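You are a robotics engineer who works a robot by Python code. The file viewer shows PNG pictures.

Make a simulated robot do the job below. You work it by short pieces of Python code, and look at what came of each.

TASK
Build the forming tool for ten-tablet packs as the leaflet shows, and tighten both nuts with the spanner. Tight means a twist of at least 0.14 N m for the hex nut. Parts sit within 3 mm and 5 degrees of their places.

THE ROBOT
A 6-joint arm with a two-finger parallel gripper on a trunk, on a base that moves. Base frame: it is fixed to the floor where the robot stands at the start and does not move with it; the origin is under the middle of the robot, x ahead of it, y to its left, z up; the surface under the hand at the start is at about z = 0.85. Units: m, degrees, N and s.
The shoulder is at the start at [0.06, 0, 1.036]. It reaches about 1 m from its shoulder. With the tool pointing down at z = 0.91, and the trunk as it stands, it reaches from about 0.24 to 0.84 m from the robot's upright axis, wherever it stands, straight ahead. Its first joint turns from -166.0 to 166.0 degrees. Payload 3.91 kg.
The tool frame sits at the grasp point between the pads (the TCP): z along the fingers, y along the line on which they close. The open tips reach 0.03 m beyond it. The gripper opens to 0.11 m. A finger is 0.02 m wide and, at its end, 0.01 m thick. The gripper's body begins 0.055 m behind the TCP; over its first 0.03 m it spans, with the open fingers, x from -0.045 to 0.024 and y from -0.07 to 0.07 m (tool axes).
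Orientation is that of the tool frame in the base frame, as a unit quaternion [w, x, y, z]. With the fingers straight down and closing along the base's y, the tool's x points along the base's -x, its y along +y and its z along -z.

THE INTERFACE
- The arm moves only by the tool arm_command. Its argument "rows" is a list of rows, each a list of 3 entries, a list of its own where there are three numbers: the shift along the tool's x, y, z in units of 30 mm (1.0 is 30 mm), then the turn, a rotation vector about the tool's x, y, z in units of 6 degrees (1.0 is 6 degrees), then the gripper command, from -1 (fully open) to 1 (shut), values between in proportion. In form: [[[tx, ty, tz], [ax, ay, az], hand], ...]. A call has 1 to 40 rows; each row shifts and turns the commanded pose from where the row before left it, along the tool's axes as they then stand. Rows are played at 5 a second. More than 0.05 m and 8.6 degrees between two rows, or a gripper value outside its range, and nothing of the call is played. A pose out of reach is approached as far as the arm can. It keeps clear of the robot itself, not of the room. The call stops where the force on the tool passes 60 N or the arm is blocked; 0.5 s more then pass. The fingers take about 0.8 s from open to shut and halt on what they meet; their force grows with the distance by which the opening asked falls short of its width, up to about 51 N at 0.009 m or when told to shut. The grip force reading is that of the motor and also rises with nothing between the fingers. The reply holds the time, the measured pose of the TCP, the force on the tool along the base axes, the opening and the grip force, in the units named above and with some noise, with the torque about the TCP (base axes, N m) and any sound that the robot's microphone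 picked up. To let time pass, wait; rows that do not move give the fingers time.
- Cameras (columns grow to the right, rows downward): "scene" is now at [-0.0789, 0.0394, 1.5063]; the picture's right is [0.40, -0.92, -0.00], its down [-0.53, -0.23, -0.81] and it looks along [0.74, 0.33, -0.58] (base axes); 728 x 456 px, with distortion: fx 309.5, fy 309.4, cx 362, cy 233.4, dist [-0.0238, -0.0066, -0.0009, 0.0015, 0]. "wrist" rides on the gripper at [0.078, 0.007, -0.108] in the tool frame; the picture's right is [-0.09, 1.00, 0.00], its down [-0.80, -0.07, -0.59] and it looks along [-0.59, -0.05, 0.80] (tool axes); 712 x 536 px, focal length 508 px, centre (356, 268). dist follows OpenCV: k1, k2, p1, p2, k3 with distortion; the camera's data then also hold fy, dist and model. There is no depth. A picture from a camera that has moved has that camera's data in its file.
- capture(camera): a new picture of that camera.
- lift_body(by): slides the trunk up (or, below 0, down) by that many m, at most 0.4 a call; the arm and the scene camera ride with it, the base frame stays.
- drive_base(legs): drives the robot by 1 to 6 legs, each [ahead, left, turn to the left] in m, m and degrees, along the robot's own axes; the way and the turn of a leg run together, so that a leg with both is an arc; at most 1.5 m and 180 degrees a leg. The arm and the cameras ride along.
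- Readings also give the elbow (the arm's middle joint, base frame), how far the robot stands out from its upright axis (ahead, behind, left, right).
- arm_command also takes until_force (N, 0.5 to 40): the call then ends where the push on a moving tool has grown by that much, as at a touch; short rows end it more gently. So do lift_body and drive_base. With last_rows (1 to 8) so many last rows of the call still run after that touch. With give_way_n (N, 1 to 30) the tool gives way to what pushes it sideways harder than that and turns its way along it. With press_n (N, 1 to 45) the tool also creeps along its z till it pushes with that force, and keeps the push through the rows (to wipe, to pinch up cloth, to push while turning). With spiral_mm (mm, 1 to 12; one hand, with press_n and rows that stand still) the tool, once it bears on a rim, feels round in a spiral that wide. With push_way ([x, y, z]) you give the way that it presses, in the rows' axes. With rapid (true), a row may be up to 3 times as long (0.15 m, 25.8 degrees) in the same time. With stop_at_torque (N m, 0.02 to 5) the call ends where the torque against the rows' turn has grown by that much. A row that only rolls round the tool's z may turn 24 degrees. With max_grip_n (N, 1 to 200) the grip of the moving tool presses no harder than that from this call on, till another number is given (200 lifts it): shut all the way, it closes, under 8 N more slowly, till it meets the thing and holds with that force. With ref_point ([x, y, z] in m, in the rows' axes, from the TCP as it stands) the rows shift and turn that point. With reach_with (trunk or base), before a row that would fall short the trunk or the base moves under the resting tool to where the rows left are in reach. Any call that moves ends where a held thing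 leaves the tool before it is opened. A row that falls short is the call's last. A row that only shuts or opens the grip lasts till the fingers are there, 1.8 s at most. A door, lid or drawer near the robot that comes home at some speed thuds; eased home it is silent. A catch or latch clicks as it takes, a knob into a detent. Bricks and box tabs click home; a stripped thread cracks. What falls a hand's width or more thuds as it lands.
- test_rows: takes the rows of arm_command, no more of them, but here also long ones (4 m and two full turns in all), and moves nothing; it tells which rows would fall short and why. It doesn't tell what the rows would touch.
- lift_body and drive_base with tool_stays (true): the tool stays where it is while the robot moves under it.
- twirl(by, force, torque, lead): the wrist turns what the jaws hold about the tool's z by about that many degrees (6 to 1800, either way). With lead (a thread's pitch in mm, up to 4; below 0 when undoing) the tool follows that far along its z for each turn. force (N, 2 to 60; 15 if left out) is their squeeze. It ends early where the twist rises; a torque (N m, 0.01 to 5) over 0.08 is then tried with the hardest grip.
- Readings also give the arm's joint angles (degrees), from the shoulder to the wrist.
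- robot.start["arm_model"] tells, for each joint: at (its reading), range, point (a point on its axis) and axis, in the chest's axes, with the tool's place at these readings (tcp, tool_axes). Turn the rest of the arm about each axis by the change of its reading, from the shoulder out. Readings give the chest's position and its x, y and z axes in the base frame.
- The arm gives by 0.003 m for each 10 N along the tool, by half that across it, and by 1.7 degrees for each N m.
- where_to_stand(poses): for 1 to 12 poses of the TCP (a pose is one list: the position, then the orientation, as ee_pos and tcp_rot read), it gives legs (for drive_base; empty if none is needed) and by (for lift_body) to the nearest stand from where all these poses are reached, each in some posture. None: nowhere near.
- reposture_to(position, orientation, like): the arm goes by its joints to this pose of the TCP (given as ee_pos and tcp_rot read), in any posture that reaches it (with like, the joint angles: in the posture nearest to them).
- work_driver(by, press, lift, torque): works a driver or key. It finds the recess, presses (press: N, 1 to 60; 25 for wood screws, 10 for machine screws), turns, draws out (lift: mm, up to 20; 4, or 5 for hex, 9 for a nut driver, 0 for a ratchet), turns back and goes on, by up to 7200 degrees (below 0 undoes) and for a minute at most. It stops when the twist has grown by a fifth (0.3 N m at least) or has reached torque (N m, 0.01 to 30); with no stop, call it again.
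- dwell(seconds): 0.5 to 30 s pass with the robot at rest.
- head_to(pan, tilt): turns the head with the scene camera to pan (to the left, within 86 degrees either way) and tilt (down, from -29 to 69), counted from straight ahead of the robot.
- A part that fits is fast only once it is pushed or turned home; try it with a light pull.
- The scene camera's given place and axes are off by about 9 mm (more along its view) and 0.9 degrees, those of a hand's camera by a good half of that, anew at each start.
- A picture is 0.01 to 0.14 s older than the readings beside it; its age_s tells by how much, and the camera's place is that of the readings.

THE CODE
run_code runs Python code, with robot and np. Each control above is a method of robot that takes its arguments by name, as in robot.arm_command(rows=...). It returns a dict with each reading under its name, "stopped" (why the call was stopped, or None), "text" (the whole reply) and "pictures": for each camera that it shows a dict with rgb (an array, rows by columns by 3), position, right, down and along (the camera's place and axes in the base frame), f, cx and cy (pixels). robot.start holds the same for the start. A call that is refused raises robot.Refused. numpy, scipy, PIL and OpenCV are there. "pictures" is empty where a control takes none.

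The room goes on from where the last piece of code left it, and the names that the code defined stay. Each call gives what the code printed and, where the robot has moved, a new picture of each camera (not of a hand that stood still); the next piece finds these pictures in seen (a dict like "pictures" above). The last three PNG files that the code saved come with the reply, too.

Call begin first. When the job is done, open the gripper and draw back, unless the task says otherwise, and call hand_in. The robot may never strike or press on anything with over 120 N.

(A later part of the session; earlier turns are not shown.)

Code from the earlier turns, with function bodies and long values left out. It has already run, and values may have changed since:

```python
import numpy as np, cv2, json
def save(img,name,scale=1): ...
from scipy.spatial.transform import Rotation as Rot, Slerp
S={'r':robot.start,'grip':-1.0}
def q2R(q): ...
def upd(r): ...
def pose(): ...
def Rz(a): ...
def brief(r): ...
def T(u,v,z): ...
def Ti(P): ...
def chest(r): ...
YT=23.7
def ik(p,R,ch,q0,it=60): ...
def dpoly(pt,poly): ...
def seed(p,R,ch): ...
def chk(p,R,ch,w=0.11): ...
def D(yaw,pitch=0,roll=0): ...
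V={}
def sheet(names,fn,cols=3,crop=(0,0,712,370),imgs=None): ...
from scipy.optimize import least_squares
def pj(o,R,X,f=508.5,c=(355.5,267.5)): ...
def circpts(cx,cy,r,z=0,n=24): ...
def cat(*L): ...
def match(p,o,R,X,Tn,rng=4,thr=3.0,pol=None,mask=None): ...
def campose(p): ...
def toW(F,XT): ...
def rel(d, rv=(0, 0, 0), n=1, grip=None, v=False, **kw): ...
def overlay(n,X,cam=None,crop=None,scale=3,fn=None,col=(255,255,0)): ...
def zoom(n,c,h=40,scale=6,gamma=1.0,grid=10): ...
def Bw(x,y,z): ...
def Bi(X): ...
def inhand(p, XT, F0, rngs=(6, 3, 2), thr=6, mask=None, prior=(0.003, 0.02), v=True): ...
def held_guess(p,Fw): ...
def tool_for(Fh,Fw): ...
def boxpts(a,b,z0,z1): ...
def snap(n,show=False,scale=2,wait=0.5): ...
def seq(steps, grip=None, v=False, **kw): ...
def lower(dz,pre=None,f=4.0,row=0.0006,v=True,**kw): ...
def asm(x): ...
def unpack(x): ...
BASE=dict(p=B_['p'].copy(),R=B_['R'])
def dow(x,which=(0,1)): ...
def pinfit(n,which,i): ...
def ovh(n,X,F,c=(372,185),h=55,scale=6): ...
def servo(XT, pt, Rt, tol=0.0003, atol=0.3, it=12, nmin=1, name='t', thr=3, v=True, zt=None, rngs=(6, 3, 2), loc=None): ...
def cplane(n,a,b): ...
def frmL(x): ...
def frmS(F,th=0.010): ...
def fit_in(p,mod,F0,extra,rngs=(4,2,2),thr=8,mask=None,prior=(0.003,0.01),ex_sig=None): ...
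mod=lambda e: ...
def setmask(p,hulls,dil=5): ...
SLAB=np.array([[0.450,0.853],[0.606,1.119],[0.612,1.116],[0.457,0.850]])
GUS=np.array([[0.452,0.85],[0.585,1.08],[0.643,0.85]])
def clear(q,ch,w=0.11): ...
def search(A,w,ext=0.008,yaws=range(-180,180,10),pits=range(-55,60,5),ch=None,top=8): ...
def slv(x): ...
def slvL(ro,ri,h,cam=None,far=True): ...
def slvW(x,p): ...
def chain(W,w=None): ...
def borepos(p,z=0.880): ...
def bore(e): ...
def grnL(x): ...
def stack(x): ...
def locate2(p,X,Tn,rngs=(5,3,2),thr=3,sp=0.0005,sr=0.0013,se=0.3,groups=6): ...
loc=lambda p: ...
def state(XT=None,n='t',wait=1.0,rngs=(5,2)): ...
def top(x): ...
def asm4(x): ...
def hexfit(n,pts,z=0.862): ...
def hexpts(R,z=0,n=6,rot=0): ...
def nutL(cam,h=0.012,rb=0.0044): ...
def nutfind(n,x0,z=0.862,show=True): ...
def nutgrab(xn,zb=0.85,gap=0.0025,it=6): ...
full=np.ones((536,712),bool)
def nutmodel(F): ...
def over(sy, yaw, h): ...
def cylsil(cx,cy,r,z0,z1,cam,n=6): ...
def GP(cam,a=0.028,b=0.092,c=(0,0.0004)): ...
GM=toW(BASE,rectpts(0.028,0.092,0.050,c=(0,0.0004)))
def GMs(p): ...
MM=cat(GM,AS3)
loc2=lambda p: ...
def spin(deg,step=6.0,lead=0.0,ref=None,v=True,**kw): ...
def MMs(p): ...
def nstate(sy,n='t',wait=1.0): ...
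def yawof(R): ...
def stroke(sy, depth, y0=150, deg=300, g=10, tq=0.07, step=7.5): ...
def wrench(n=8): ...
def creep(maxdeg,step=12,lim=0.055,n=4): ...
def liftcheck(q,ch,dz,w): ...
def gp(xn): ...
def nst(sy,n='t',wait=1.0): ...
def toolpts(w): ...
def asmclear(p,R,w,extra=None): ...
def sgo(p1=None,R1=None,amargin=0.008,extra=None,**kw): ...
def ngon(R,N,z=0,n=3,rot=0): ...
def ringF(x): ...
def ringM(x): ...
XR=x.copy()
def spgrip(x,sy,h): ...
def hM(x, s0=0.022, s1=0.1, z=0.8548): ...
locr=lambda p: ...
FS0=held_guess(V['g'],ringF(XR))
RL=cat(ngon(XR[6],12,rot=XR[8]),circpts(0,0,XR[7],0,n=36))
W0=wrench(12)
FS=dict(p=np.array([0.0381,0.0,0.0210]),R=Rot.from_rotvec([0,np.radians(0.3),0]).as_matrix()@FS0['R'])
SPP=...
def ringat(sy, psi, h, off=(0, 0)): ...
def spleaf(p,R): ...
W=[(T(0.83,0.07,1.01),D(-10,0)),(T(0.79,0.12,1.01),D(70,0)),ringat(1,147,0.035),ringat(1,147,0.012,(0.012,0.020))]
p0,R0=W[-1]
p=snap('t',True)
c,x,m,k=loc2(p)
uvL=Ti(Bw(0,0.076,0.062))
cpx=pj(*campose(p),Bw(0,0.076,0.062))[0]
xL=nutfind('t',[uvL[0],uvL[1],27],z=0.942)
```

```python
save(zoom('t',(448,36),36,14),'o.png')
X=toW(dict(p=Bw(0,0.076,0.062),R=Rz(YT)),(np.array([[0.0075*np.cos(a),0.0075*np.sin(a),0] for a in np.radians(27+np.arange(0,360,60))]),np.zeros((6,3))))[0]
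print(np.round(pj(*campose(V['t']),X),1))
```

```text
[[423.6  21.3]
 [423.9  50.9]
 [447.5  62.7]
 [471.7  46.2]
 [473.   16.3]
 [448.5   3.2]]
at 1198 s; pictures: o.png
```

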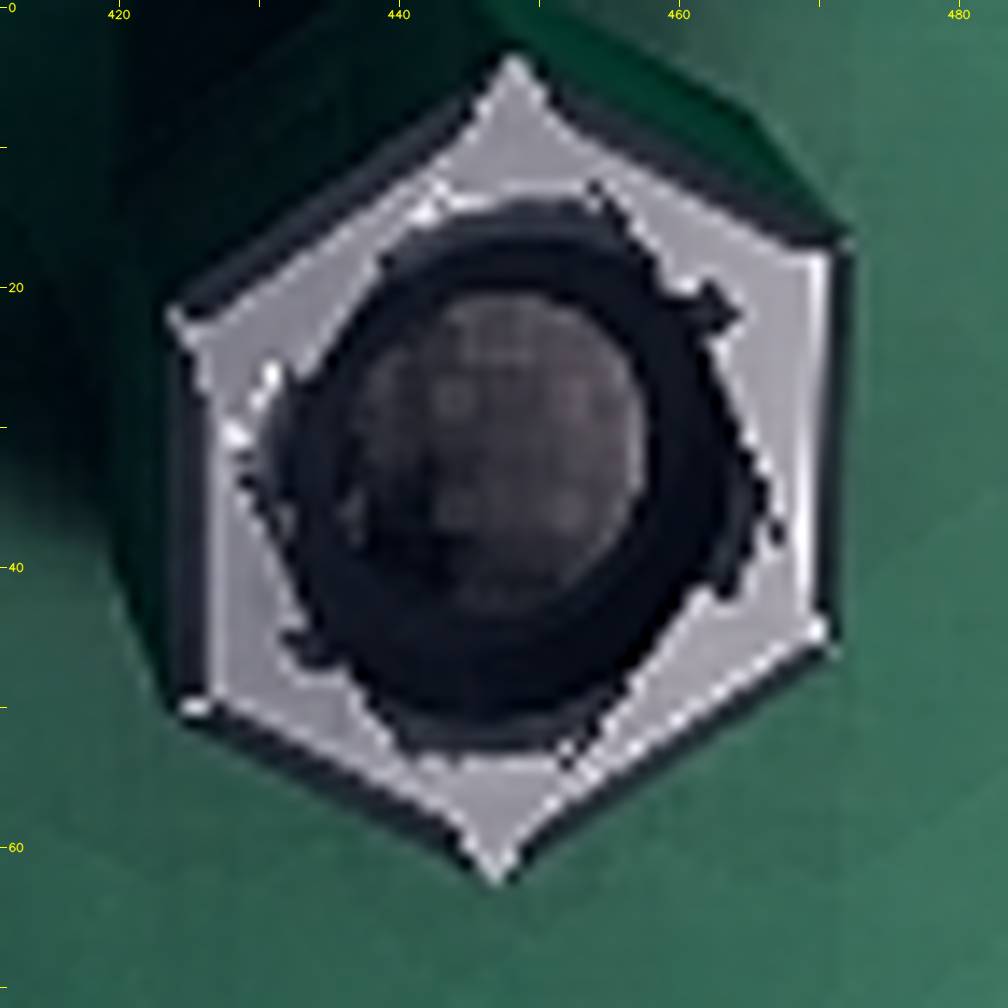

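```python
print(hexfit('t',[(423.5,21.6),(423.6,50.6),(447,62.8),(471.3,46.3),(472.5,16.5),(448.2,3.2)],z=0.942),uvL)
bore=lambda z:FS['p']+np.array([[0.0072*np.cos(a),0.0072*np.sin(a),z] for a in np.radians(np.arange(0,360,15))])
HOLE=[bore(0),bore(0.0094)]
pt,Rt=ringat(1,147,0.008);rel(pt-V['t']['tp'],np.degrees(Rot.from_matrix(Rt@V['t']['tR'].T).as_rotvec()),n=3)
p=servo(MM,*ringat(1,147,0.002),tol=0.0004,atol=0.4,it=4,loc=loc2,zt=0.001)
def nutpts(sy,ang): return toW(dict(p=Bw(0,sy*0.076,0.062),R=Rz(YT+ang)),cat(hexpts(0.0075,0),circpts(0,0,0.0044,0,n=24),circpts(0,0,0.003,-0.0015,n=16)))
overlay('t',nutpts(1,27)[0],crop=(312,5,412,115),scale=9,fn='o.png',col=(255,0,0))
```

```text
centre [0.7499 0.1079] corner at 26.8 R 7.47 res 0.07
[ 0.7499  0.1079 26.8444  0.0075] [0.7499 0.1078 0.942 ]
  err mm [ 1.76  1.22 -6.43] deg [-0.06 -0.2   0.35] med 0.05 n 44
  err mm [-0.52 -1.5  -0.94] deg [-0.02 -0.19  0.4 ] med 0.17 n 73
  err mm [-1.68  1.38  1.46] deg [ 0.03 -0.14 -0.08] med 0.17 n 62
  err mm [-0.94 -1.71  0.25] deg [-0.04 -0.24 -0.09] med 0.18 n 93
at 1202 s; pictures: scene, wrist, o.png
```

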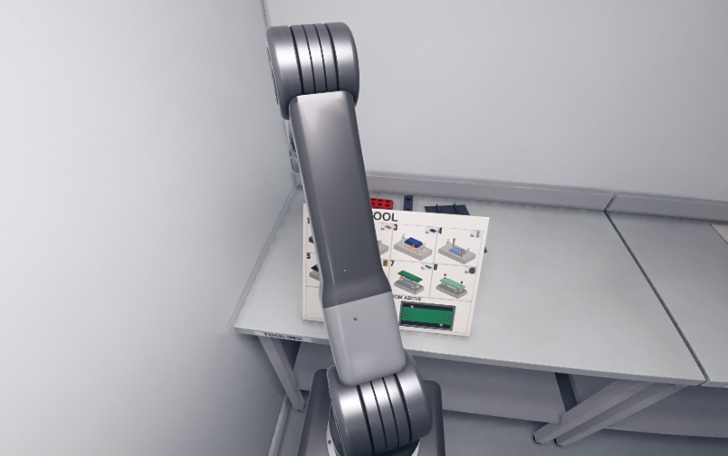

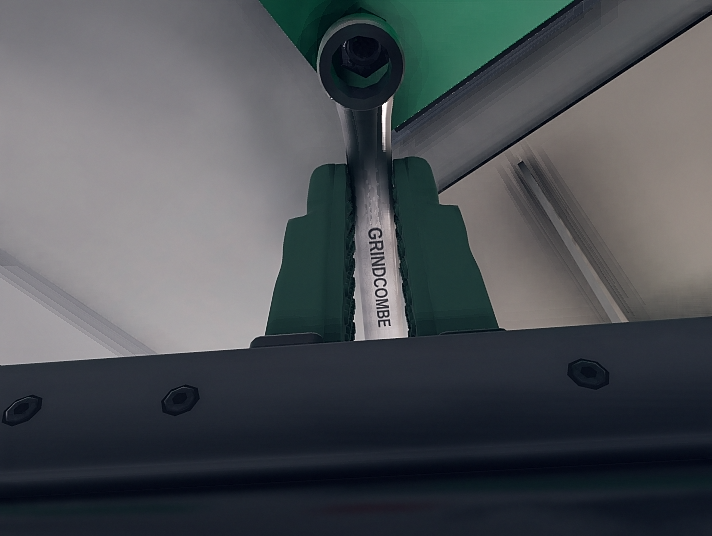

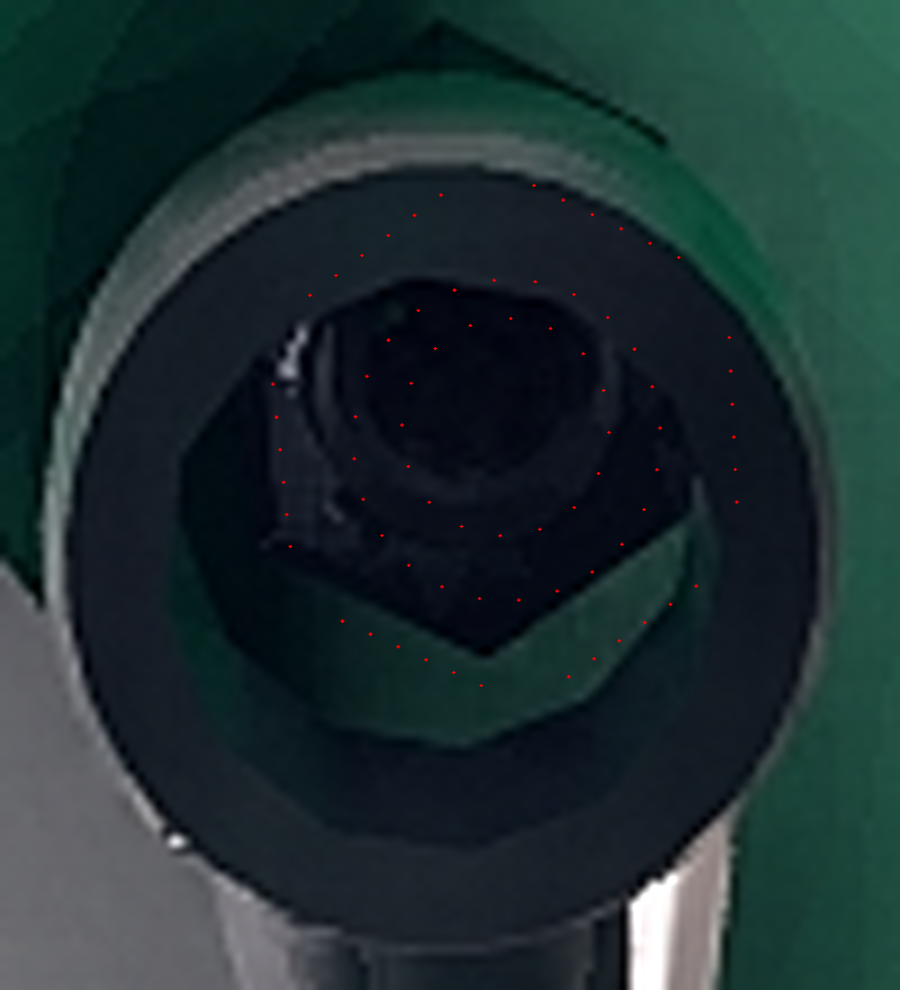

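```python
def faredges(XT,cam):
    X,Tn=XT;nr=np.c_[Tn[:,1],-Tn[:,0],np.zeros(len(X))];k=((cam-X)*nr).sum(1)<0;return X[k],Tn[k]
def locN(p,sy,ang,rngs=(9,5,3,2),plate=True,nut=True):
    cam=campose(p)[0];L=[]
    if plate: L.append(faredges(GM,cam))
    if nut: L.append(faredges(toW(dict(p=Bw(0,sy*0.076,0.062),R=Rz(YT+ang)),hexpts(0.0075,-0.0003,n=12)),cam))
    XT=cat(*L);S['XT']=XT
    return locate2(p,*XT,rngs=rngs,thr=2.5,groups=20)
def ringerr(p,c,sy):
    e=Bi(c[2]+c[3]@(FS['p']+FS['R']@np.array([0,0,-0.0094])))-[0,sy*0.076,0.062];return e
p=snap('t')
for kw in (dict(nut=False),dict()):
    c,x,m,k=locN(p,1,27,**kw);print(x[:3]*1000,m,k,ringerr(p,c,1)*1000)
p['tp'],p['tR']=c[2],c[3]
overlay('t',nutpts(1,27)[0],crop=(312,5,412,115),scale=9,fn='o.png',col=(255,0,0))
overlay('t',S['XT'][0],crop=(240,0,600,200),scale=4,fn='o2.png',col=(255,0,0))
```

```text
[-1.0166 -0.5534  0.4132] 0.0746503871211111 39 [-1.6015  1.5649  2.4741]
[ 0.3812 -0.5758  3.0443] 0.34410156432220684 62 [-0.412   0.9296  5.0599]
at 1203 s; pictures: scene, wrist, o.png, o2.png
```

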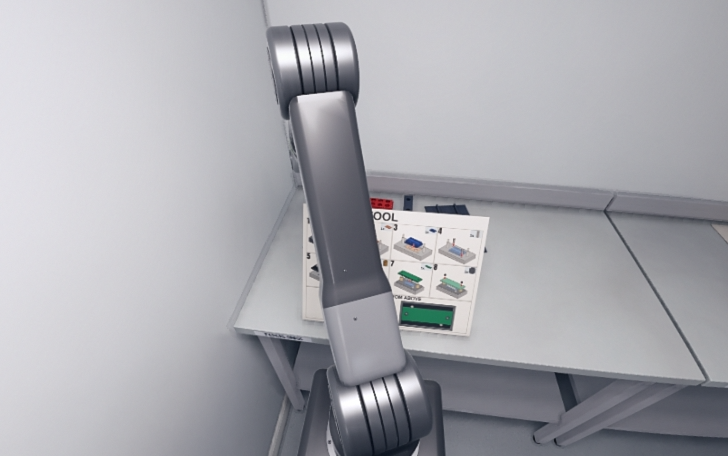

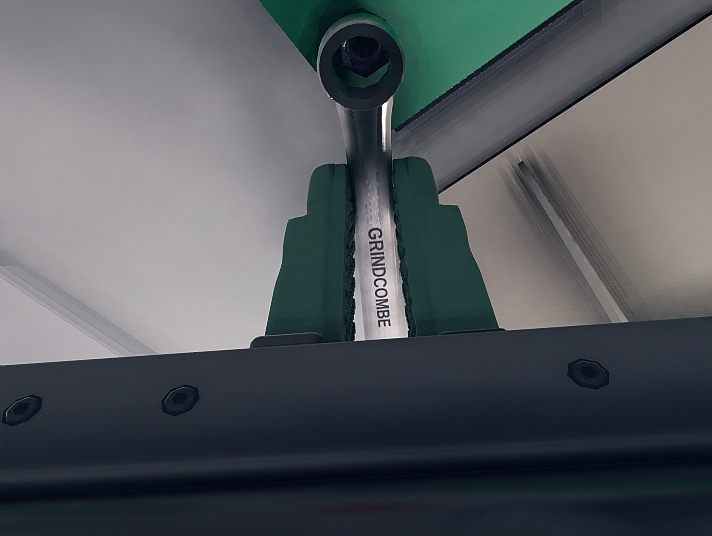

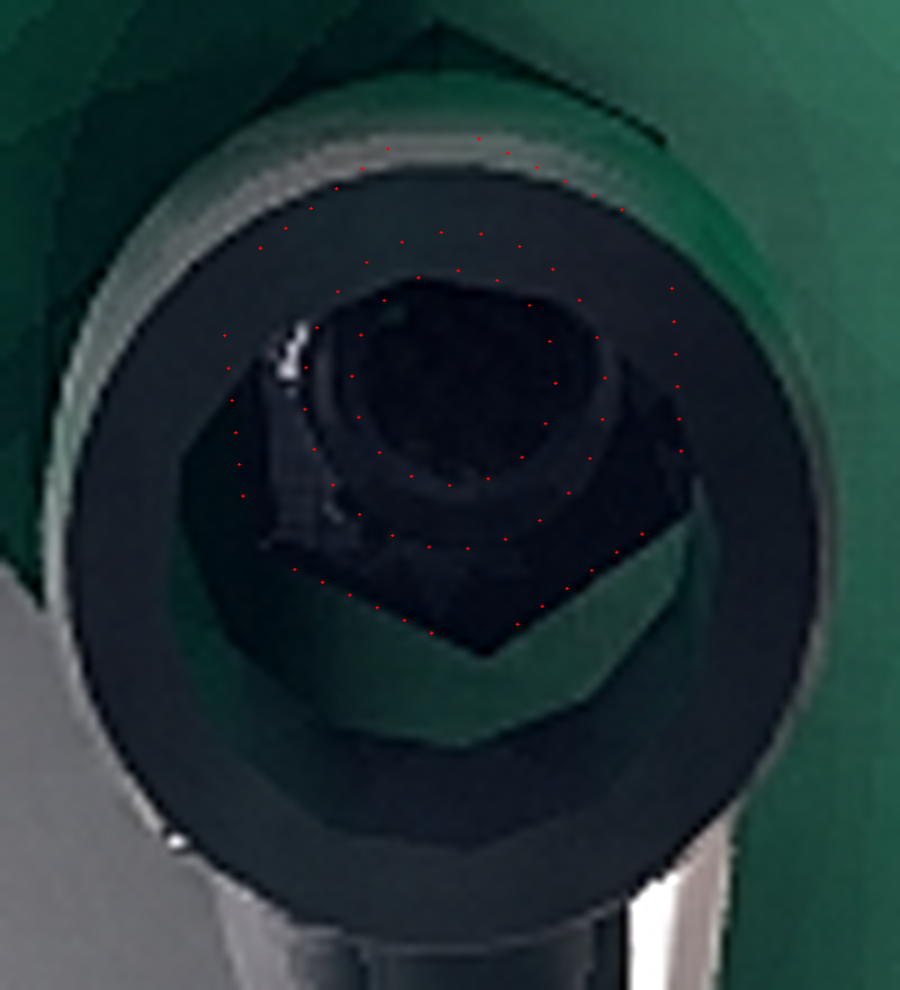

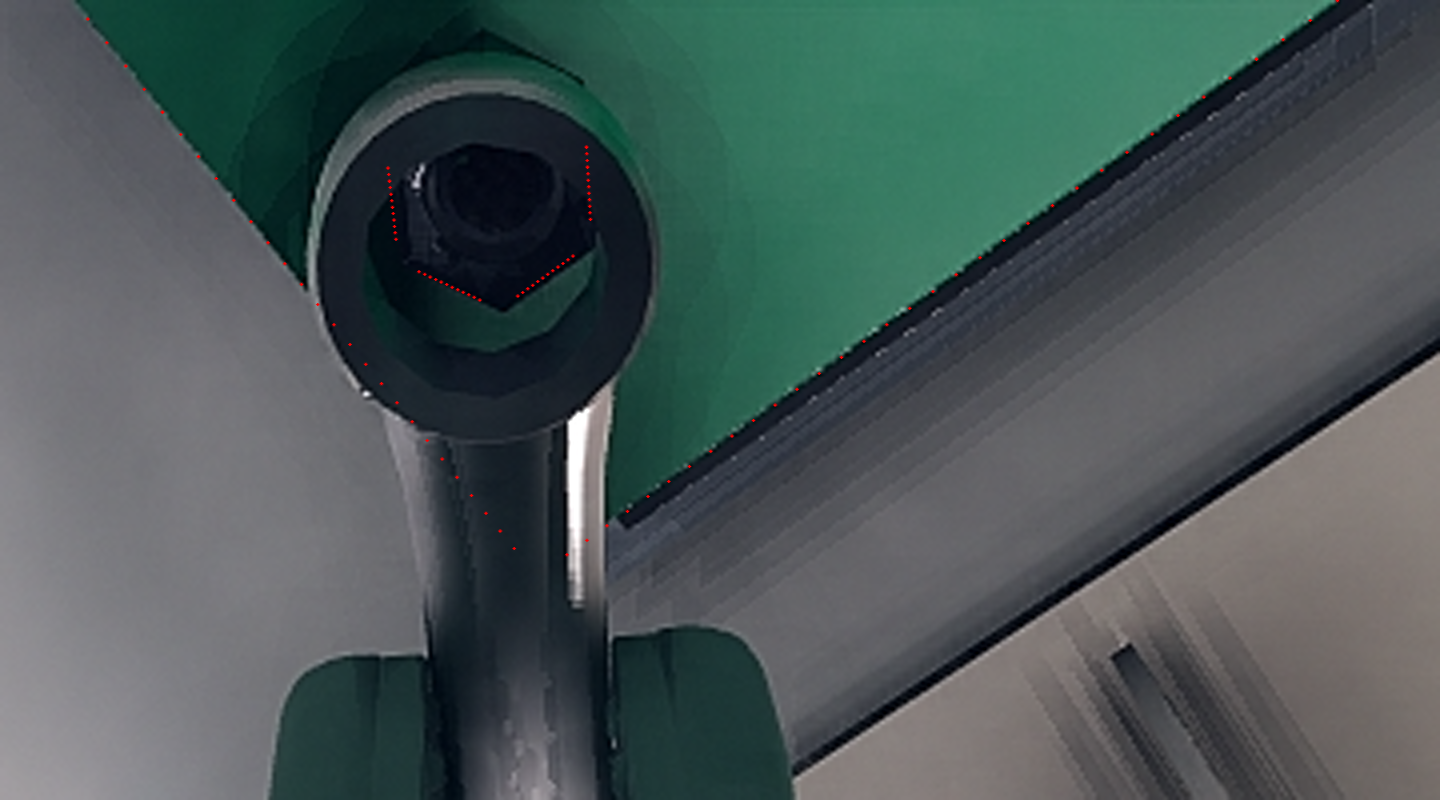

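```python
def locN(p,sy,ang,rngs=(9,5,3,2)):
    cam=campose(p)[0];X,Tn=toW(dict(p=Bw(0,sy*0.076,0.062),R=Rz(YT+ang)),hexpts(0.0075,-0.0002,n=16))
    nr=np.c_[Tn[:,1],-Tn[:,0],np.zeros(len(X))];d=cam-X;d[:,2]=0;d/=np.linalg.norm(d,axis=1)[:,None];k=(d*nr).sum(1)<-0.6
    X,Tn=X[k],Tn[k];S['XT']=(X,Tn);x=np.zeros(2);R=campose(p)[1]
    for rng in rngs:
        e,n_,ok=match(p,cam+np.r_[x,0],R,X,Tn,rng,2.0)
        s=least_squares(lambda x:np.r_[((pj(cam+np.r_[x,0],R,X)-e)*n_).sum(1)[ok],x*30],x,loss='soft_l1',f_scale=0.3,x_scale=0.001);x=s.x
    sh=np.r_[x,0];return (cam+sh,R,p['tp']+sh,p['tR']),np.r_[sh,0,0,0],np.median(abs(s.fun)),int(ok.sum())
def centre(sy,ang,psi,h=0.002,it=8,tol=0.00025):
    n=0
    for i in range(it):
        p=snap('t');c,x,m,k=locN(p,sy,ang);p['tp'],p['tR']=c[2],c[3];e=ringerr(p,c,sy)
        rv=np.degrees(Rot.from_matrix(ringat(sy,psi,h)[1]@c[3].T).as_rotvec())
        print('  ring off mm',np.round(e*1000,2),'deg',np.round(rv,2),'med',round(m,2),k,S['r']['mean force'])
        if k<12: raise Exception('nut not seen')
        if np.hypot(*e[:2])<tol*1.3 and np.abs(rv).max()<0.6: return True
        d=BASE['R']@(np.array([0,0,h])-e);big=np.hypot(*e[:2])>0.0012;n=0 if big else n+1
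        d*=1 if big else max(1/n,0.5)
        if e[2]>h-0.0007 and e[2]<h+0.0007: d[2]=0
        rr=rv if np.abs(rv).max()>=0.6 else np.zeros(3)
        if i<it-1: seq([(d+[0,0,0.001],rr),((0,0,-0.001),(0,0,0))])
    return False
print(centre(1,27,147))
overlay('t',nutpts(1,27)[0],crop=(312,5,412,115),scale=9,fn='o.png',col=(255,0,0))
```

```text
ring off mm [-0.83  1.6   2.07] deg [ 0.04 -0.21 -0.11] med 0.02 30 [0.05, 0.32, -0.63]
  ring off mm [-0.48 -0.87  3.23] deg [ 0.02 -0.08 -0.11] med 0.03 24 [-0.05, 0.15, -0.77]
  ring off mm [0.28 0.92 1.25] deg [ 0.03 -0.1  -0.13] med 0.03 21 [-0.19, -0.08, -0.88]
  ring off mm [-0.57  0.49  1.72] deg [ 0.08 -0.11 -0.12] med 0.03 27 [-0.21, 0.44, -0.8]
  ring off mm [0.28 1.47 3.27] deg [ 0.12 -0.09 -0.1 ] med 0.15 23 [0.14, 0.02, -0.68]
  ring off mm [-0.12 -1.88  0.6 ] deg [ 0.16 -0.1  -0.09] med 0.02 10 [-0.13, -0.18, -0.77]
Traceback (most recent call last):
  File "code157", line 23, in <module>
    print(centre(1,27,147))
          ~~~~~~^^^^^^^^^^
  File "code157", line 15, in centre
    if k<12: raise Exception('nut not seen')
             ^^^^^^^^^^^^^^^^^^^^^^^^^^^^^^^
Exception: nut not seen
at 1209 s; pictures: scene, wrist
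```

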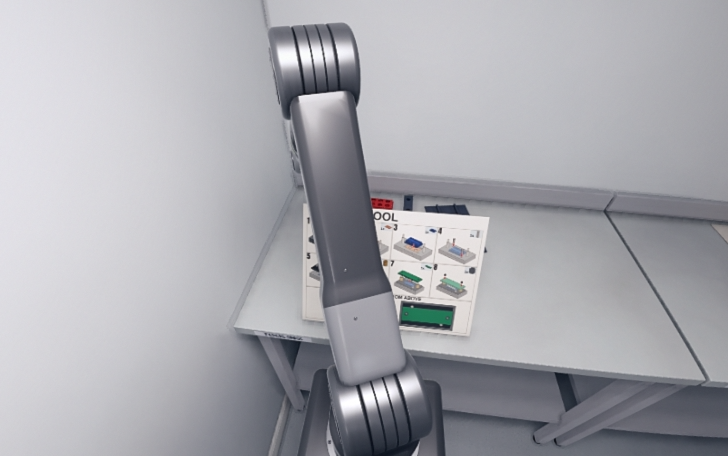

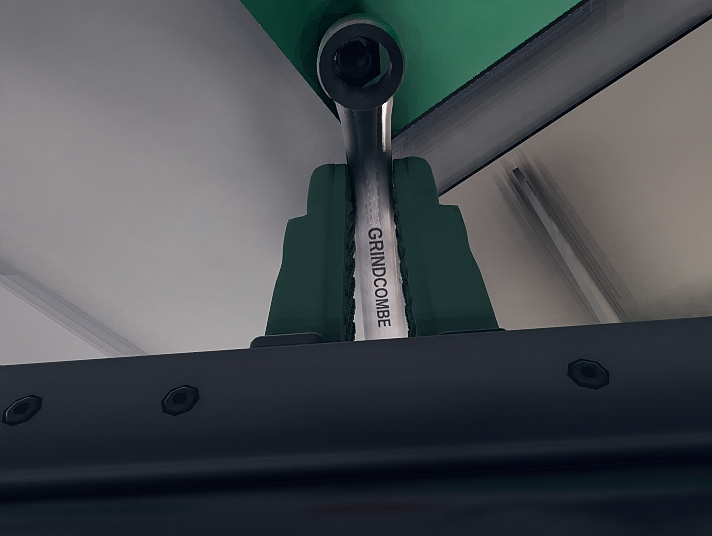

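```python
seq([(BASE['R']@np.array([0.00005,0.0013,0.002]),(0,0,0)),((0,0,-0.001),(0,0,0))])
def rstate(sy,ang,wait=1.0,show=True):
    p=snap('t',wait=wait);c,x,m,k=locN(p,sy,ang,rngs=(6,3,2));e0=ringerr(p,(0,0,p['tp'],p['tR']),sy);e=ringerr(p,c,sy)
    print('ring by picture',np.round(e*1000,2),'n',k,'by readings',np.round(e0*1000,2),'F',np.round(BASE['R'].T@np.array(S['r']['mean force']),1),'yaw',round(yawof(p['tR']),1))
    return e
rstate(1,27)
r=lower(0.008,f=2.5,row=0.0005);rstate(1,27)
save(zoom('t',(362,60),55,8,gamma=0.7),'o.png')
```

```text
ring by picture [-0.73 -0.79  0.73] n 16 by readings [-0.7  -0.79  0.73] F [-0.1 -0.1 -0.8] yaw 146.9
t 1213.1 pos [0.606, 0.4066, 0.9719] q [0.0, 0.997, -0.082, -0.009] F [0.7, -1.7, -0.1] M [-0.02, -0.1, -0.01] open 0.0115 gf 51.7 stop stopped in row 8: the force on the tool changed by as much as was asked; the commanded pose now lies on the row's line, as far along as the tool got
ring by picture [-0.42  1.29 -0.76] n 23 by readings [-0.3   0.14 -0.76] F [ 0.3 -0.9 -0.1] yaw 146.8
at 1214 s; pictures: scene, wrist, o.png
```

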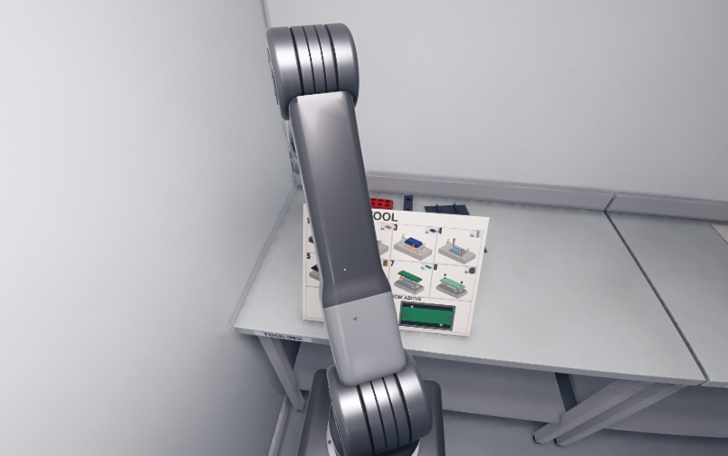

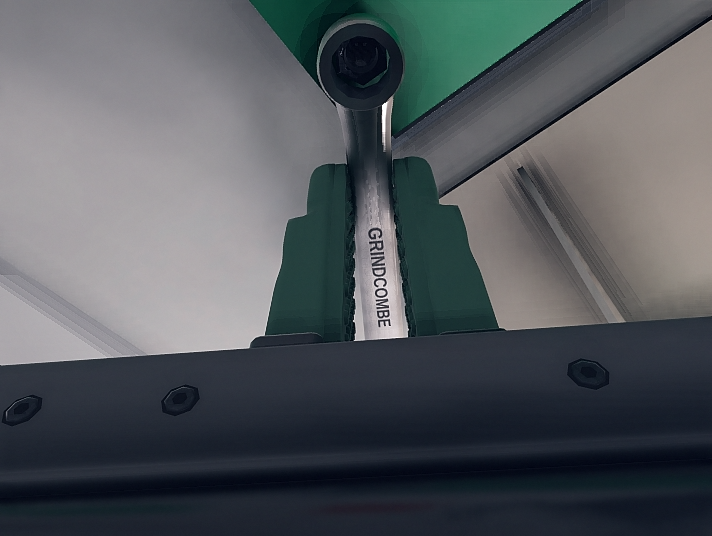

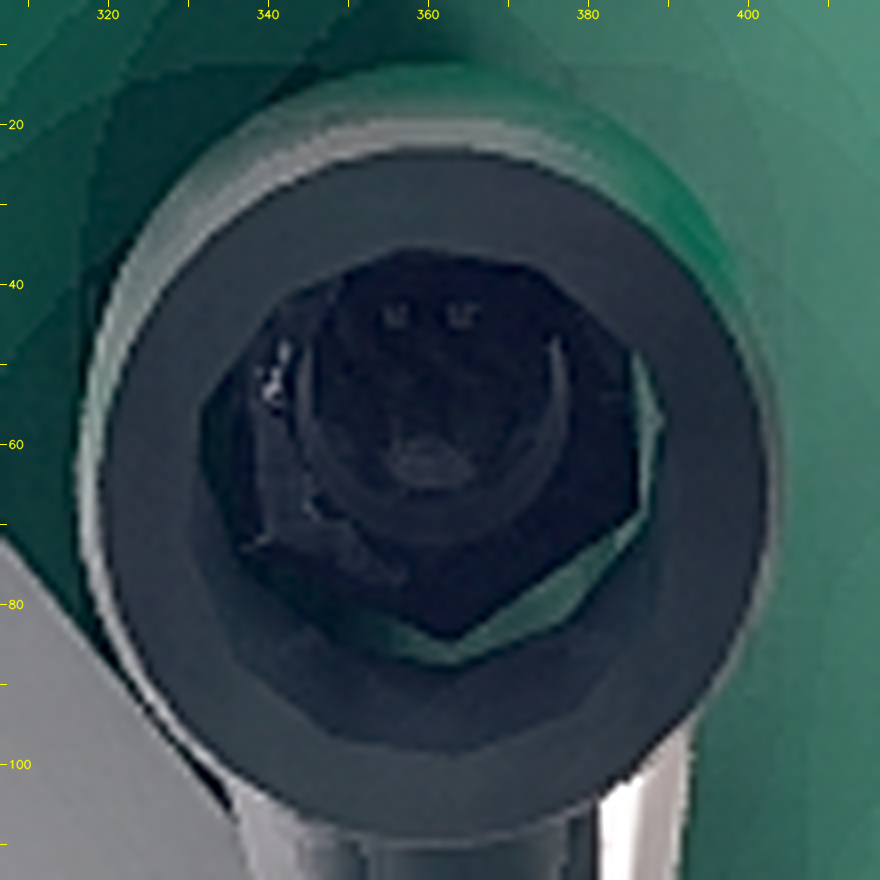

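```python
def feel(pre=(0,0),rmax=0.0011,turns=3,n=36,f=3,wig=0.0):
    rows=[[[float(pre[0]/2/0.03),float(pre[1]/2/0.03),0],[0,0,0],1.0]]*2;last=np.zeros(2);la=0
    for i in range(1,n+1):
        t=np.sqrt(i/n);a=2*np.pi*turns*t;q=rmax*t*np.array([np.cos(a),np.sin(a)]);d=q-last;last=q
        aa=wig*np.sin(i*np.pi/3);rows.append([[float(d[0]/0.03),float(d[1]/0.03),0],[0,0,float((aa-la)/6)],1.0]);la=aa
    rows+=[[[float(-last[0]/2/0.03),float(-last[1]/2/0.03),0],[0,0,float(-la/12)],1.0]]*2
    r=upd(robot.arm_command(rows=rows,press_n=f,ref_point=[0.0381,0,0.028]));brief(r);print(r['text'].split('head pan')[1]);return r
r=feel((0.0006,0))
rstate(1,27)
save(zoom('t',(362,60),55,8,gamma=0.7),'o.png')
```

```text
t 1222.3 pos [0.6059, 0.4055, 0.9613] q [0.0, 0.997, -0.081, -0.007] F [0.5, -0.1, 1.6] M [-0.02, -0.17, 0.0] open 0.0115 gf 51.1 stop None
, tilt: [4.9, 44.9]
stops so far: 2, the hardest at 74 N
ring by picture [ -0.76  -0.54 -12.16] n 0 by readings [ -0.76  -0.54 -12.16] F [ 1.9 -0.3  2.1] yaw 147.0
at 1223 s; pictures: scene, wrist, o.png
```

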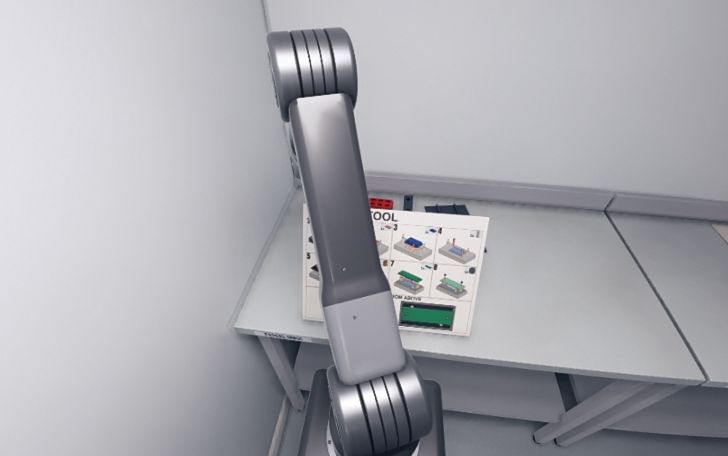

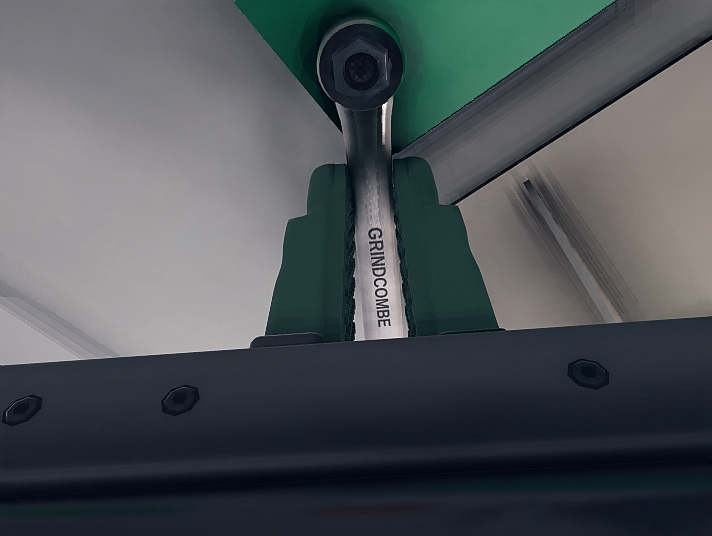

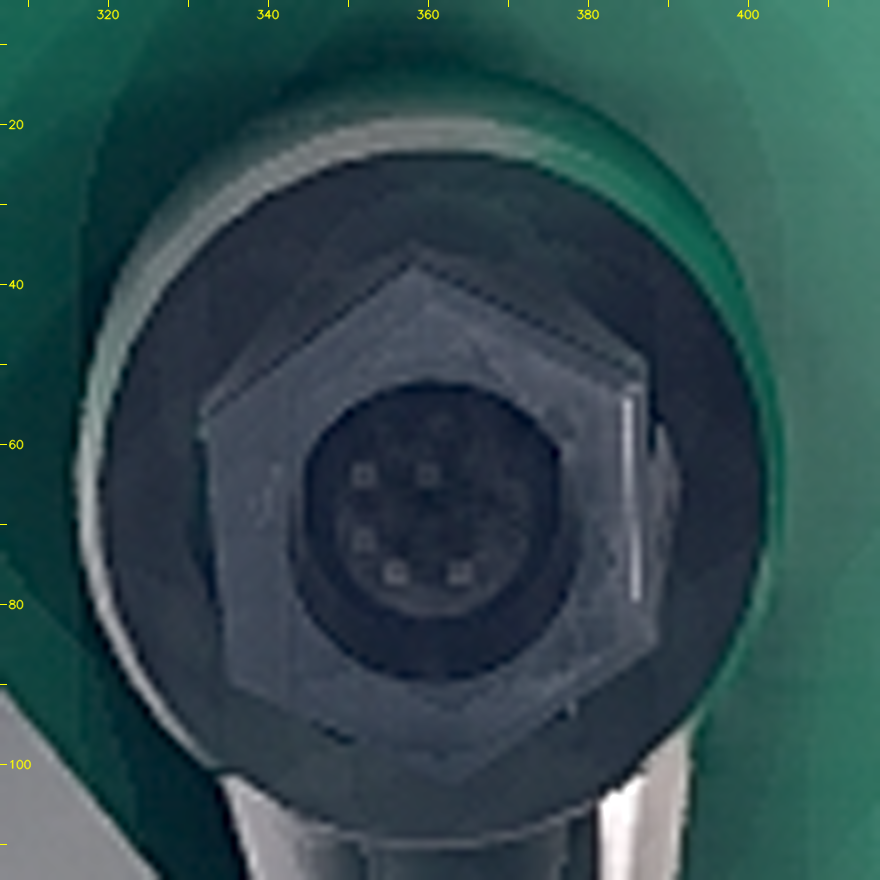

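```python
RC=np.array([0.0381,0,0.026])
def twist(n=8):
    F,M,s=wrench(n);p0,R0=pose();return M[2]+np.cross(-R0@RC,F)[2],F
def swing(deg,step=3.0,**kw):
    ax=-FS['R'][:,2];n=int(np.ceil(abs(deg)/step))
    rows=[[[0,0,0],[float(a) for a in ax*deg/n/6],1.0] for i in range(n)]
    r=upd(robot.arm_command(rows=rows,ref_point=[float(a) for a in RC],**kw))
    extra=[l for l in r['text'].split('head pan')[1].split('\n')[1:] if not l.startswith('stops so far')]
    if extra: print('   ',extra)
    return r
def tighten(lim,step=10,psimin=-70,n=6):
    log=[]
    while True:
        psi=yawof(pose()[1])
        if psi-step<psimin: return False,log
        r=swing(step);t,F=twist(n);log.append((yawof(pose()[1]),t))
        print(f'psi {log[-1][0]:.1f} twist {t:.3f} F',np.round(F,1),'open',S['r']['opening'],'z',S['r']['ee_pos'][2])
        if r['stopped'] or t>lim or np.linalg.norm(F)>15: return True,log
rel([0,0,0.0018],n=2);print(twist())
done,log=tighten(0.11,step=10,psimin=85)
p=snap('t');save(zoom('t',(362,60),55,8,gamma=0.7),'o.png')
```

```text
(np.float64(-0.007019840561340444), array([-0.0725,  0.3025, -0.7025]))
psi 137.1 twist 0.099 F [ 1.5 -0.9 -1.1] open 0.0115 z 0.9611
psi 127.0 twist 0.153 F [ 0.6 -3.1 -1. ] open 0.0115 z 0.9608
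at 1237 s; pictures: scene, wrist, o.png
```

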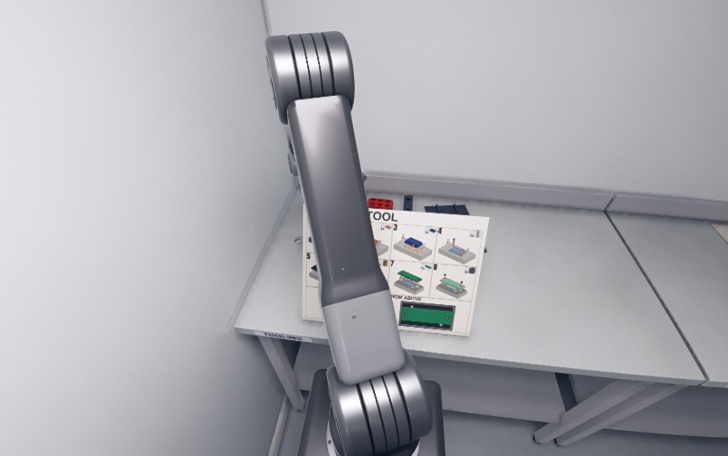

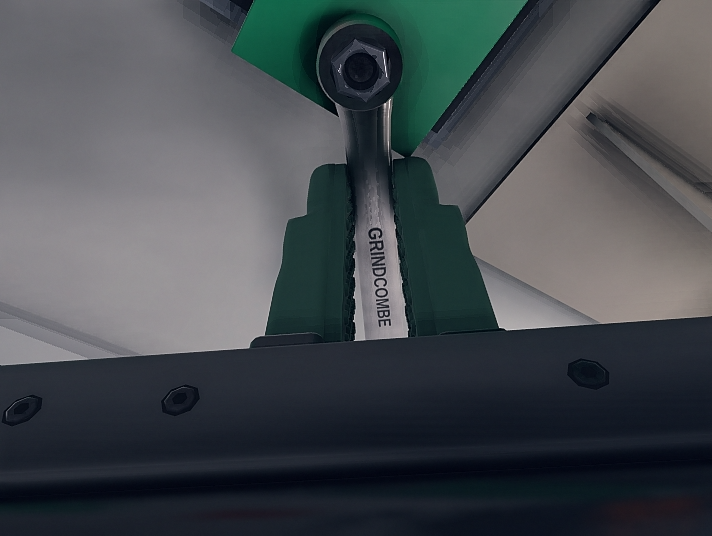

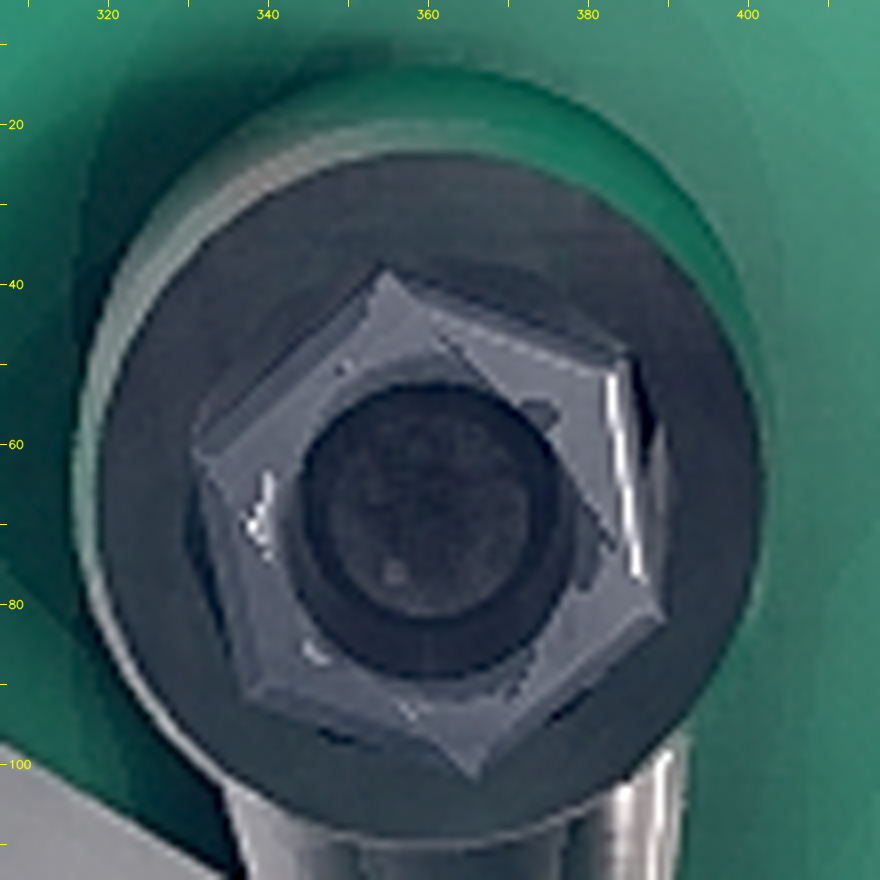

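```python
print(twist(16))
done,log=tighten(0.19,step=3,psimin=100,n=14)
print('final',twist(24))
p=snap('t');save(zoom('t',(362,60),55,8,gamma=0.7),'o.png')
```

```text
(np.float64(0.1448739590317547), array([ 0.7544, -3.1644, -0.9494]))
psi 124.0 twist 0.111 F [ 0.8 -2.7 -1.1] open 0.0115 z 0.9626
psi 120.8 twist 0.130 F [ 1.8 -4.8 -3.1] open 0.0115 z 0.9613
psi 117.9 twist 0.098 F [ 0.5 -2.2 -0.7] open 0.0115 z 0.9625
psi 115.1 twist 0.116 F [ 1.3 -0.9 -0.2] open 0.0115 z 0.9617
psi 112.2 twist 0.173 F [ 1.1 -2.  -0.6] open 0.0115 z 0.9603
psi 109.3 twist 0.137 F [-0.7 -1.  -0.8] open 0.0115 z 0.9609
psi 106.1 twist 0.155 F [ 1.7 -1.6 -0.7] open 0.0115 z 0.9605
psi 103.2 twist 0.140 F [ 0.2 -1.4 -0.9] open 0.0115 z 0.9617
psi 100.2 twist 0.151 F [-1.   1.2 -3.1] open 0.0115 z 0.961
final (np.float64(0.10683805494608806), array([-0.7383,  1.4333, -2.3362]))
at 1327 s; pictures: scene, wrist, o.png
```

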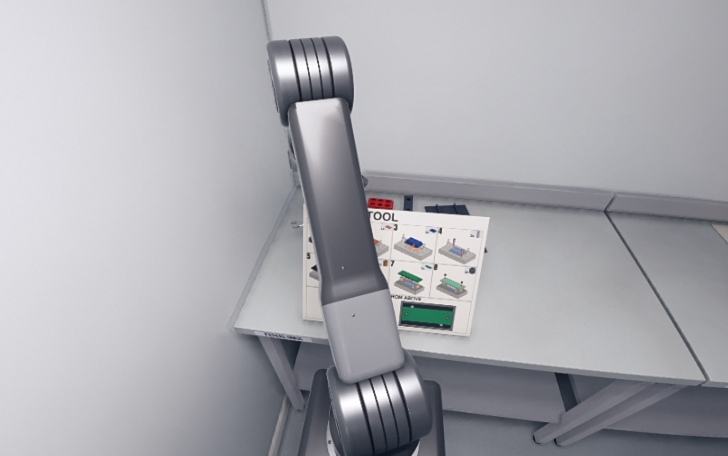

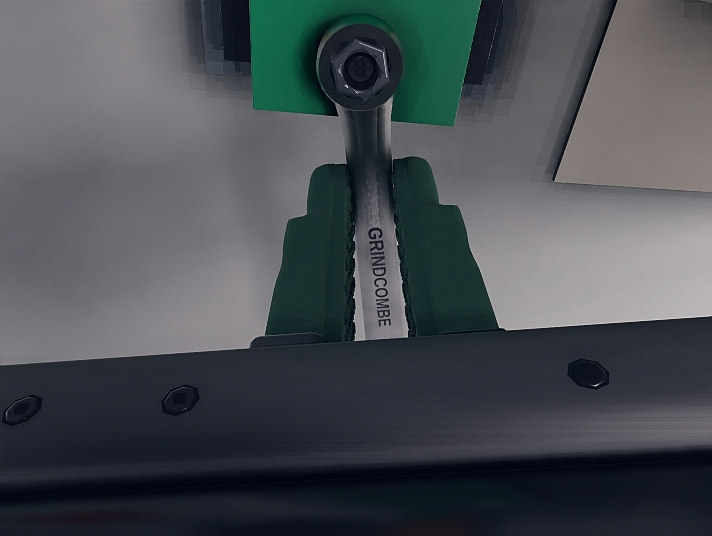

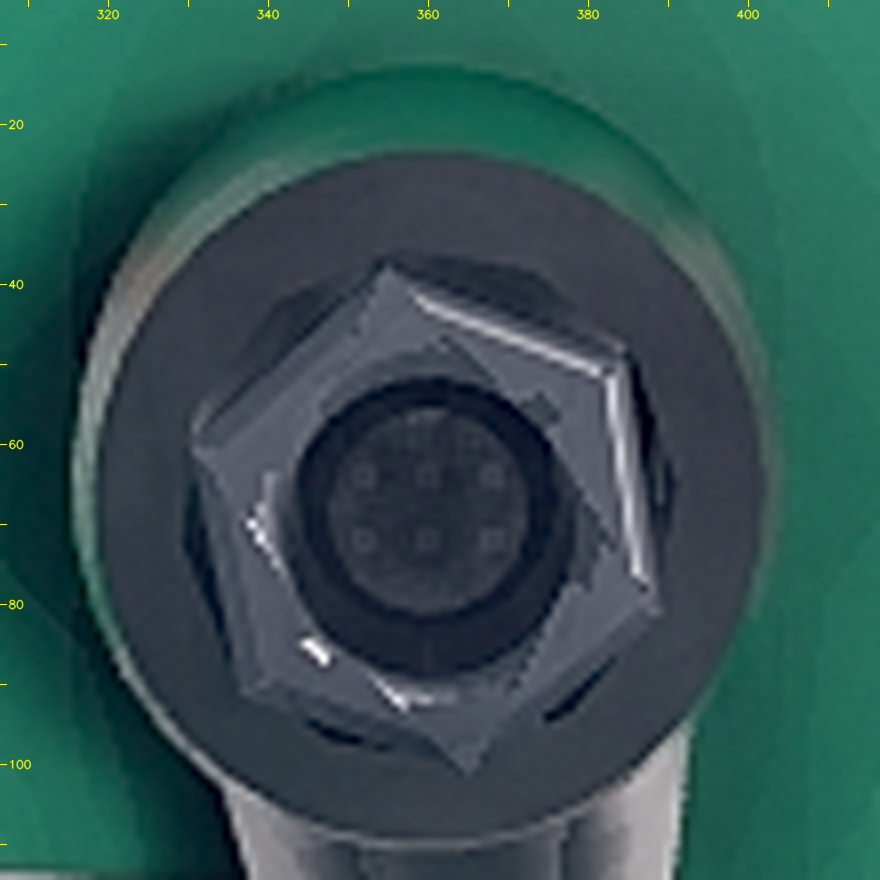

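```python
def tw1(r,mean=True):
    F=np.array(r['mean force'] if mean and r.get('mean force') is not None else r['force']);return r['moment'][2]+np.cross(-q2R(r['tcp_rot'])@RC,F)[2],F
LOG=[]
def tstep(step,n=8):
    r=swing(step);t0,F=tw1(r,False);ts=[];Fs=[]
    for i in range(n):
        t,F=tw1(upd(robot.dwell(seconds=0.5)));ts.append(t);Fs.append(F)
    psi=yawof(pose()[1]);LOG.append((psi,t0,np.mean(ts)))
    print(f'psi {psi:.1f} at once {t0:.2f} mean {np.mean(ts):.3f}',np.round(ts,2),'F',np.round(np.mean(Fs,0),1),'Mz',round(np.mean(ts)-np.cross(-pose()[1]@RC,np.mean(Fs,0))[2],3))
    return np.mean(ts),r
for i in range(5):
    t,r=tstep(8)
    if t>0.2 or r['stopped']: break
p=snap('t');save(zoom('t',(362,60),55,8,gamma=0.7),'o.png')
```

```text
psi 91.9 at once 0.25 mean 0.153 [0.21 0.14 0.16 0.15 0.16 0.14 0.13 0.14] F [ 1.5 -1.1 -0.6] Mz 0.187
psi 84.0 at once 0.20 mean 0.153 [0.09 0.23 0.2  0.16 0.13 0.12 0.17 0.13] F [-1.8  3.5 -0.5] Mz 0.127
psi 76.0 at once 0.35 mean 0.208 [0.18 0.2  0.22 0.23 0.22 0.2  0.2  0.21] F [-1.   2.8 -0.6] Mz 0.189
at 1343 s; pictures: scene, wrist, o.png
```

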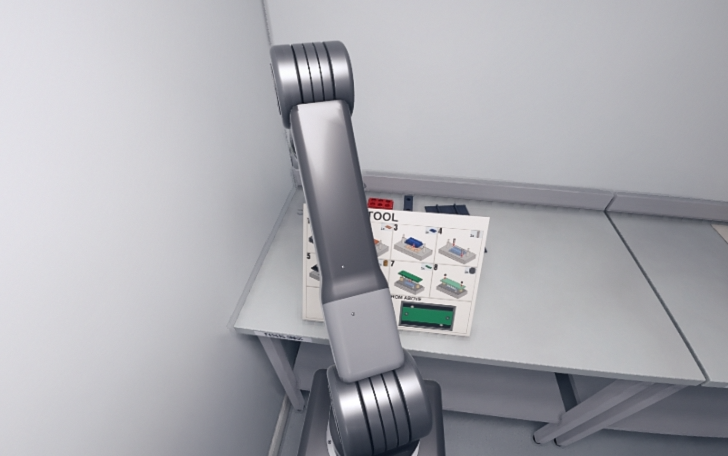

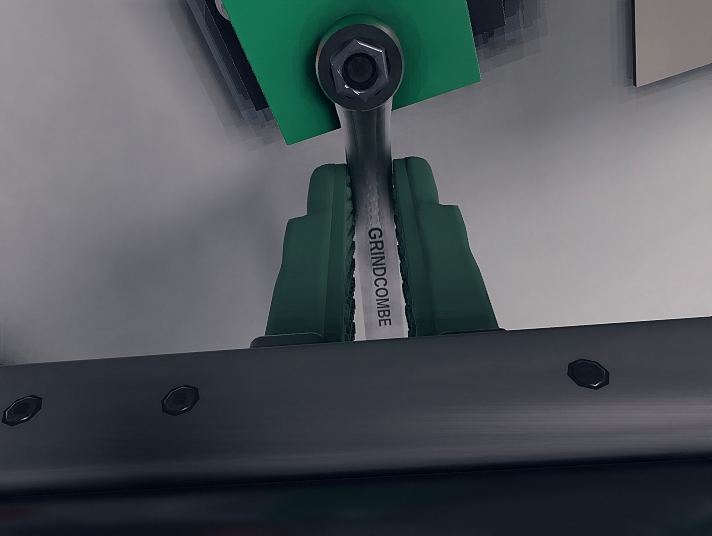

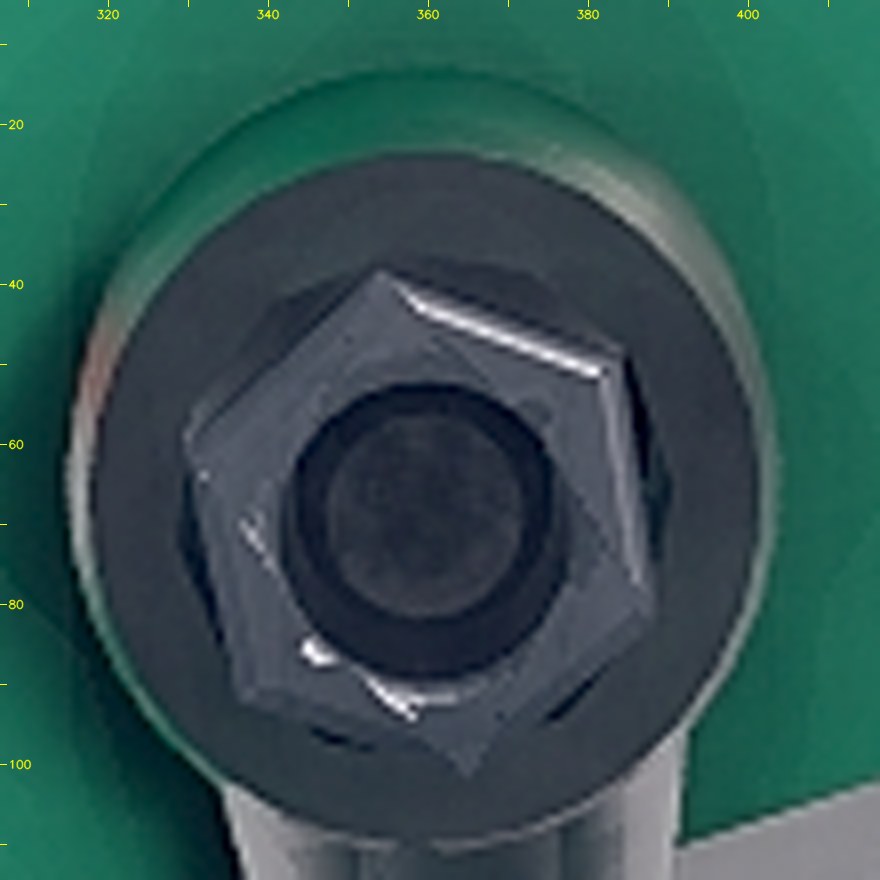

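```python
t,r=tstep(6,n=12)
swing(-3.5);print(twist(8))
p=snap('t');save(zoom('t',(362,60),55,8,gamma=0.7),'o.png')
```

```text
psi 69.7 at once 0.38 mean 0.143 [0.14 0.14 0.17 0.16 0.12 0.11 0.2  0.12 0.16 0.17 0.14 0.09] F [-0.5  2.4 -3.1] Mz 0.128
(np.float64(0.004579168198443041), array([-1.63  ,  1.8213, -0.5537]))
at 1355 s; pictures: scene, wrist, o.png
```

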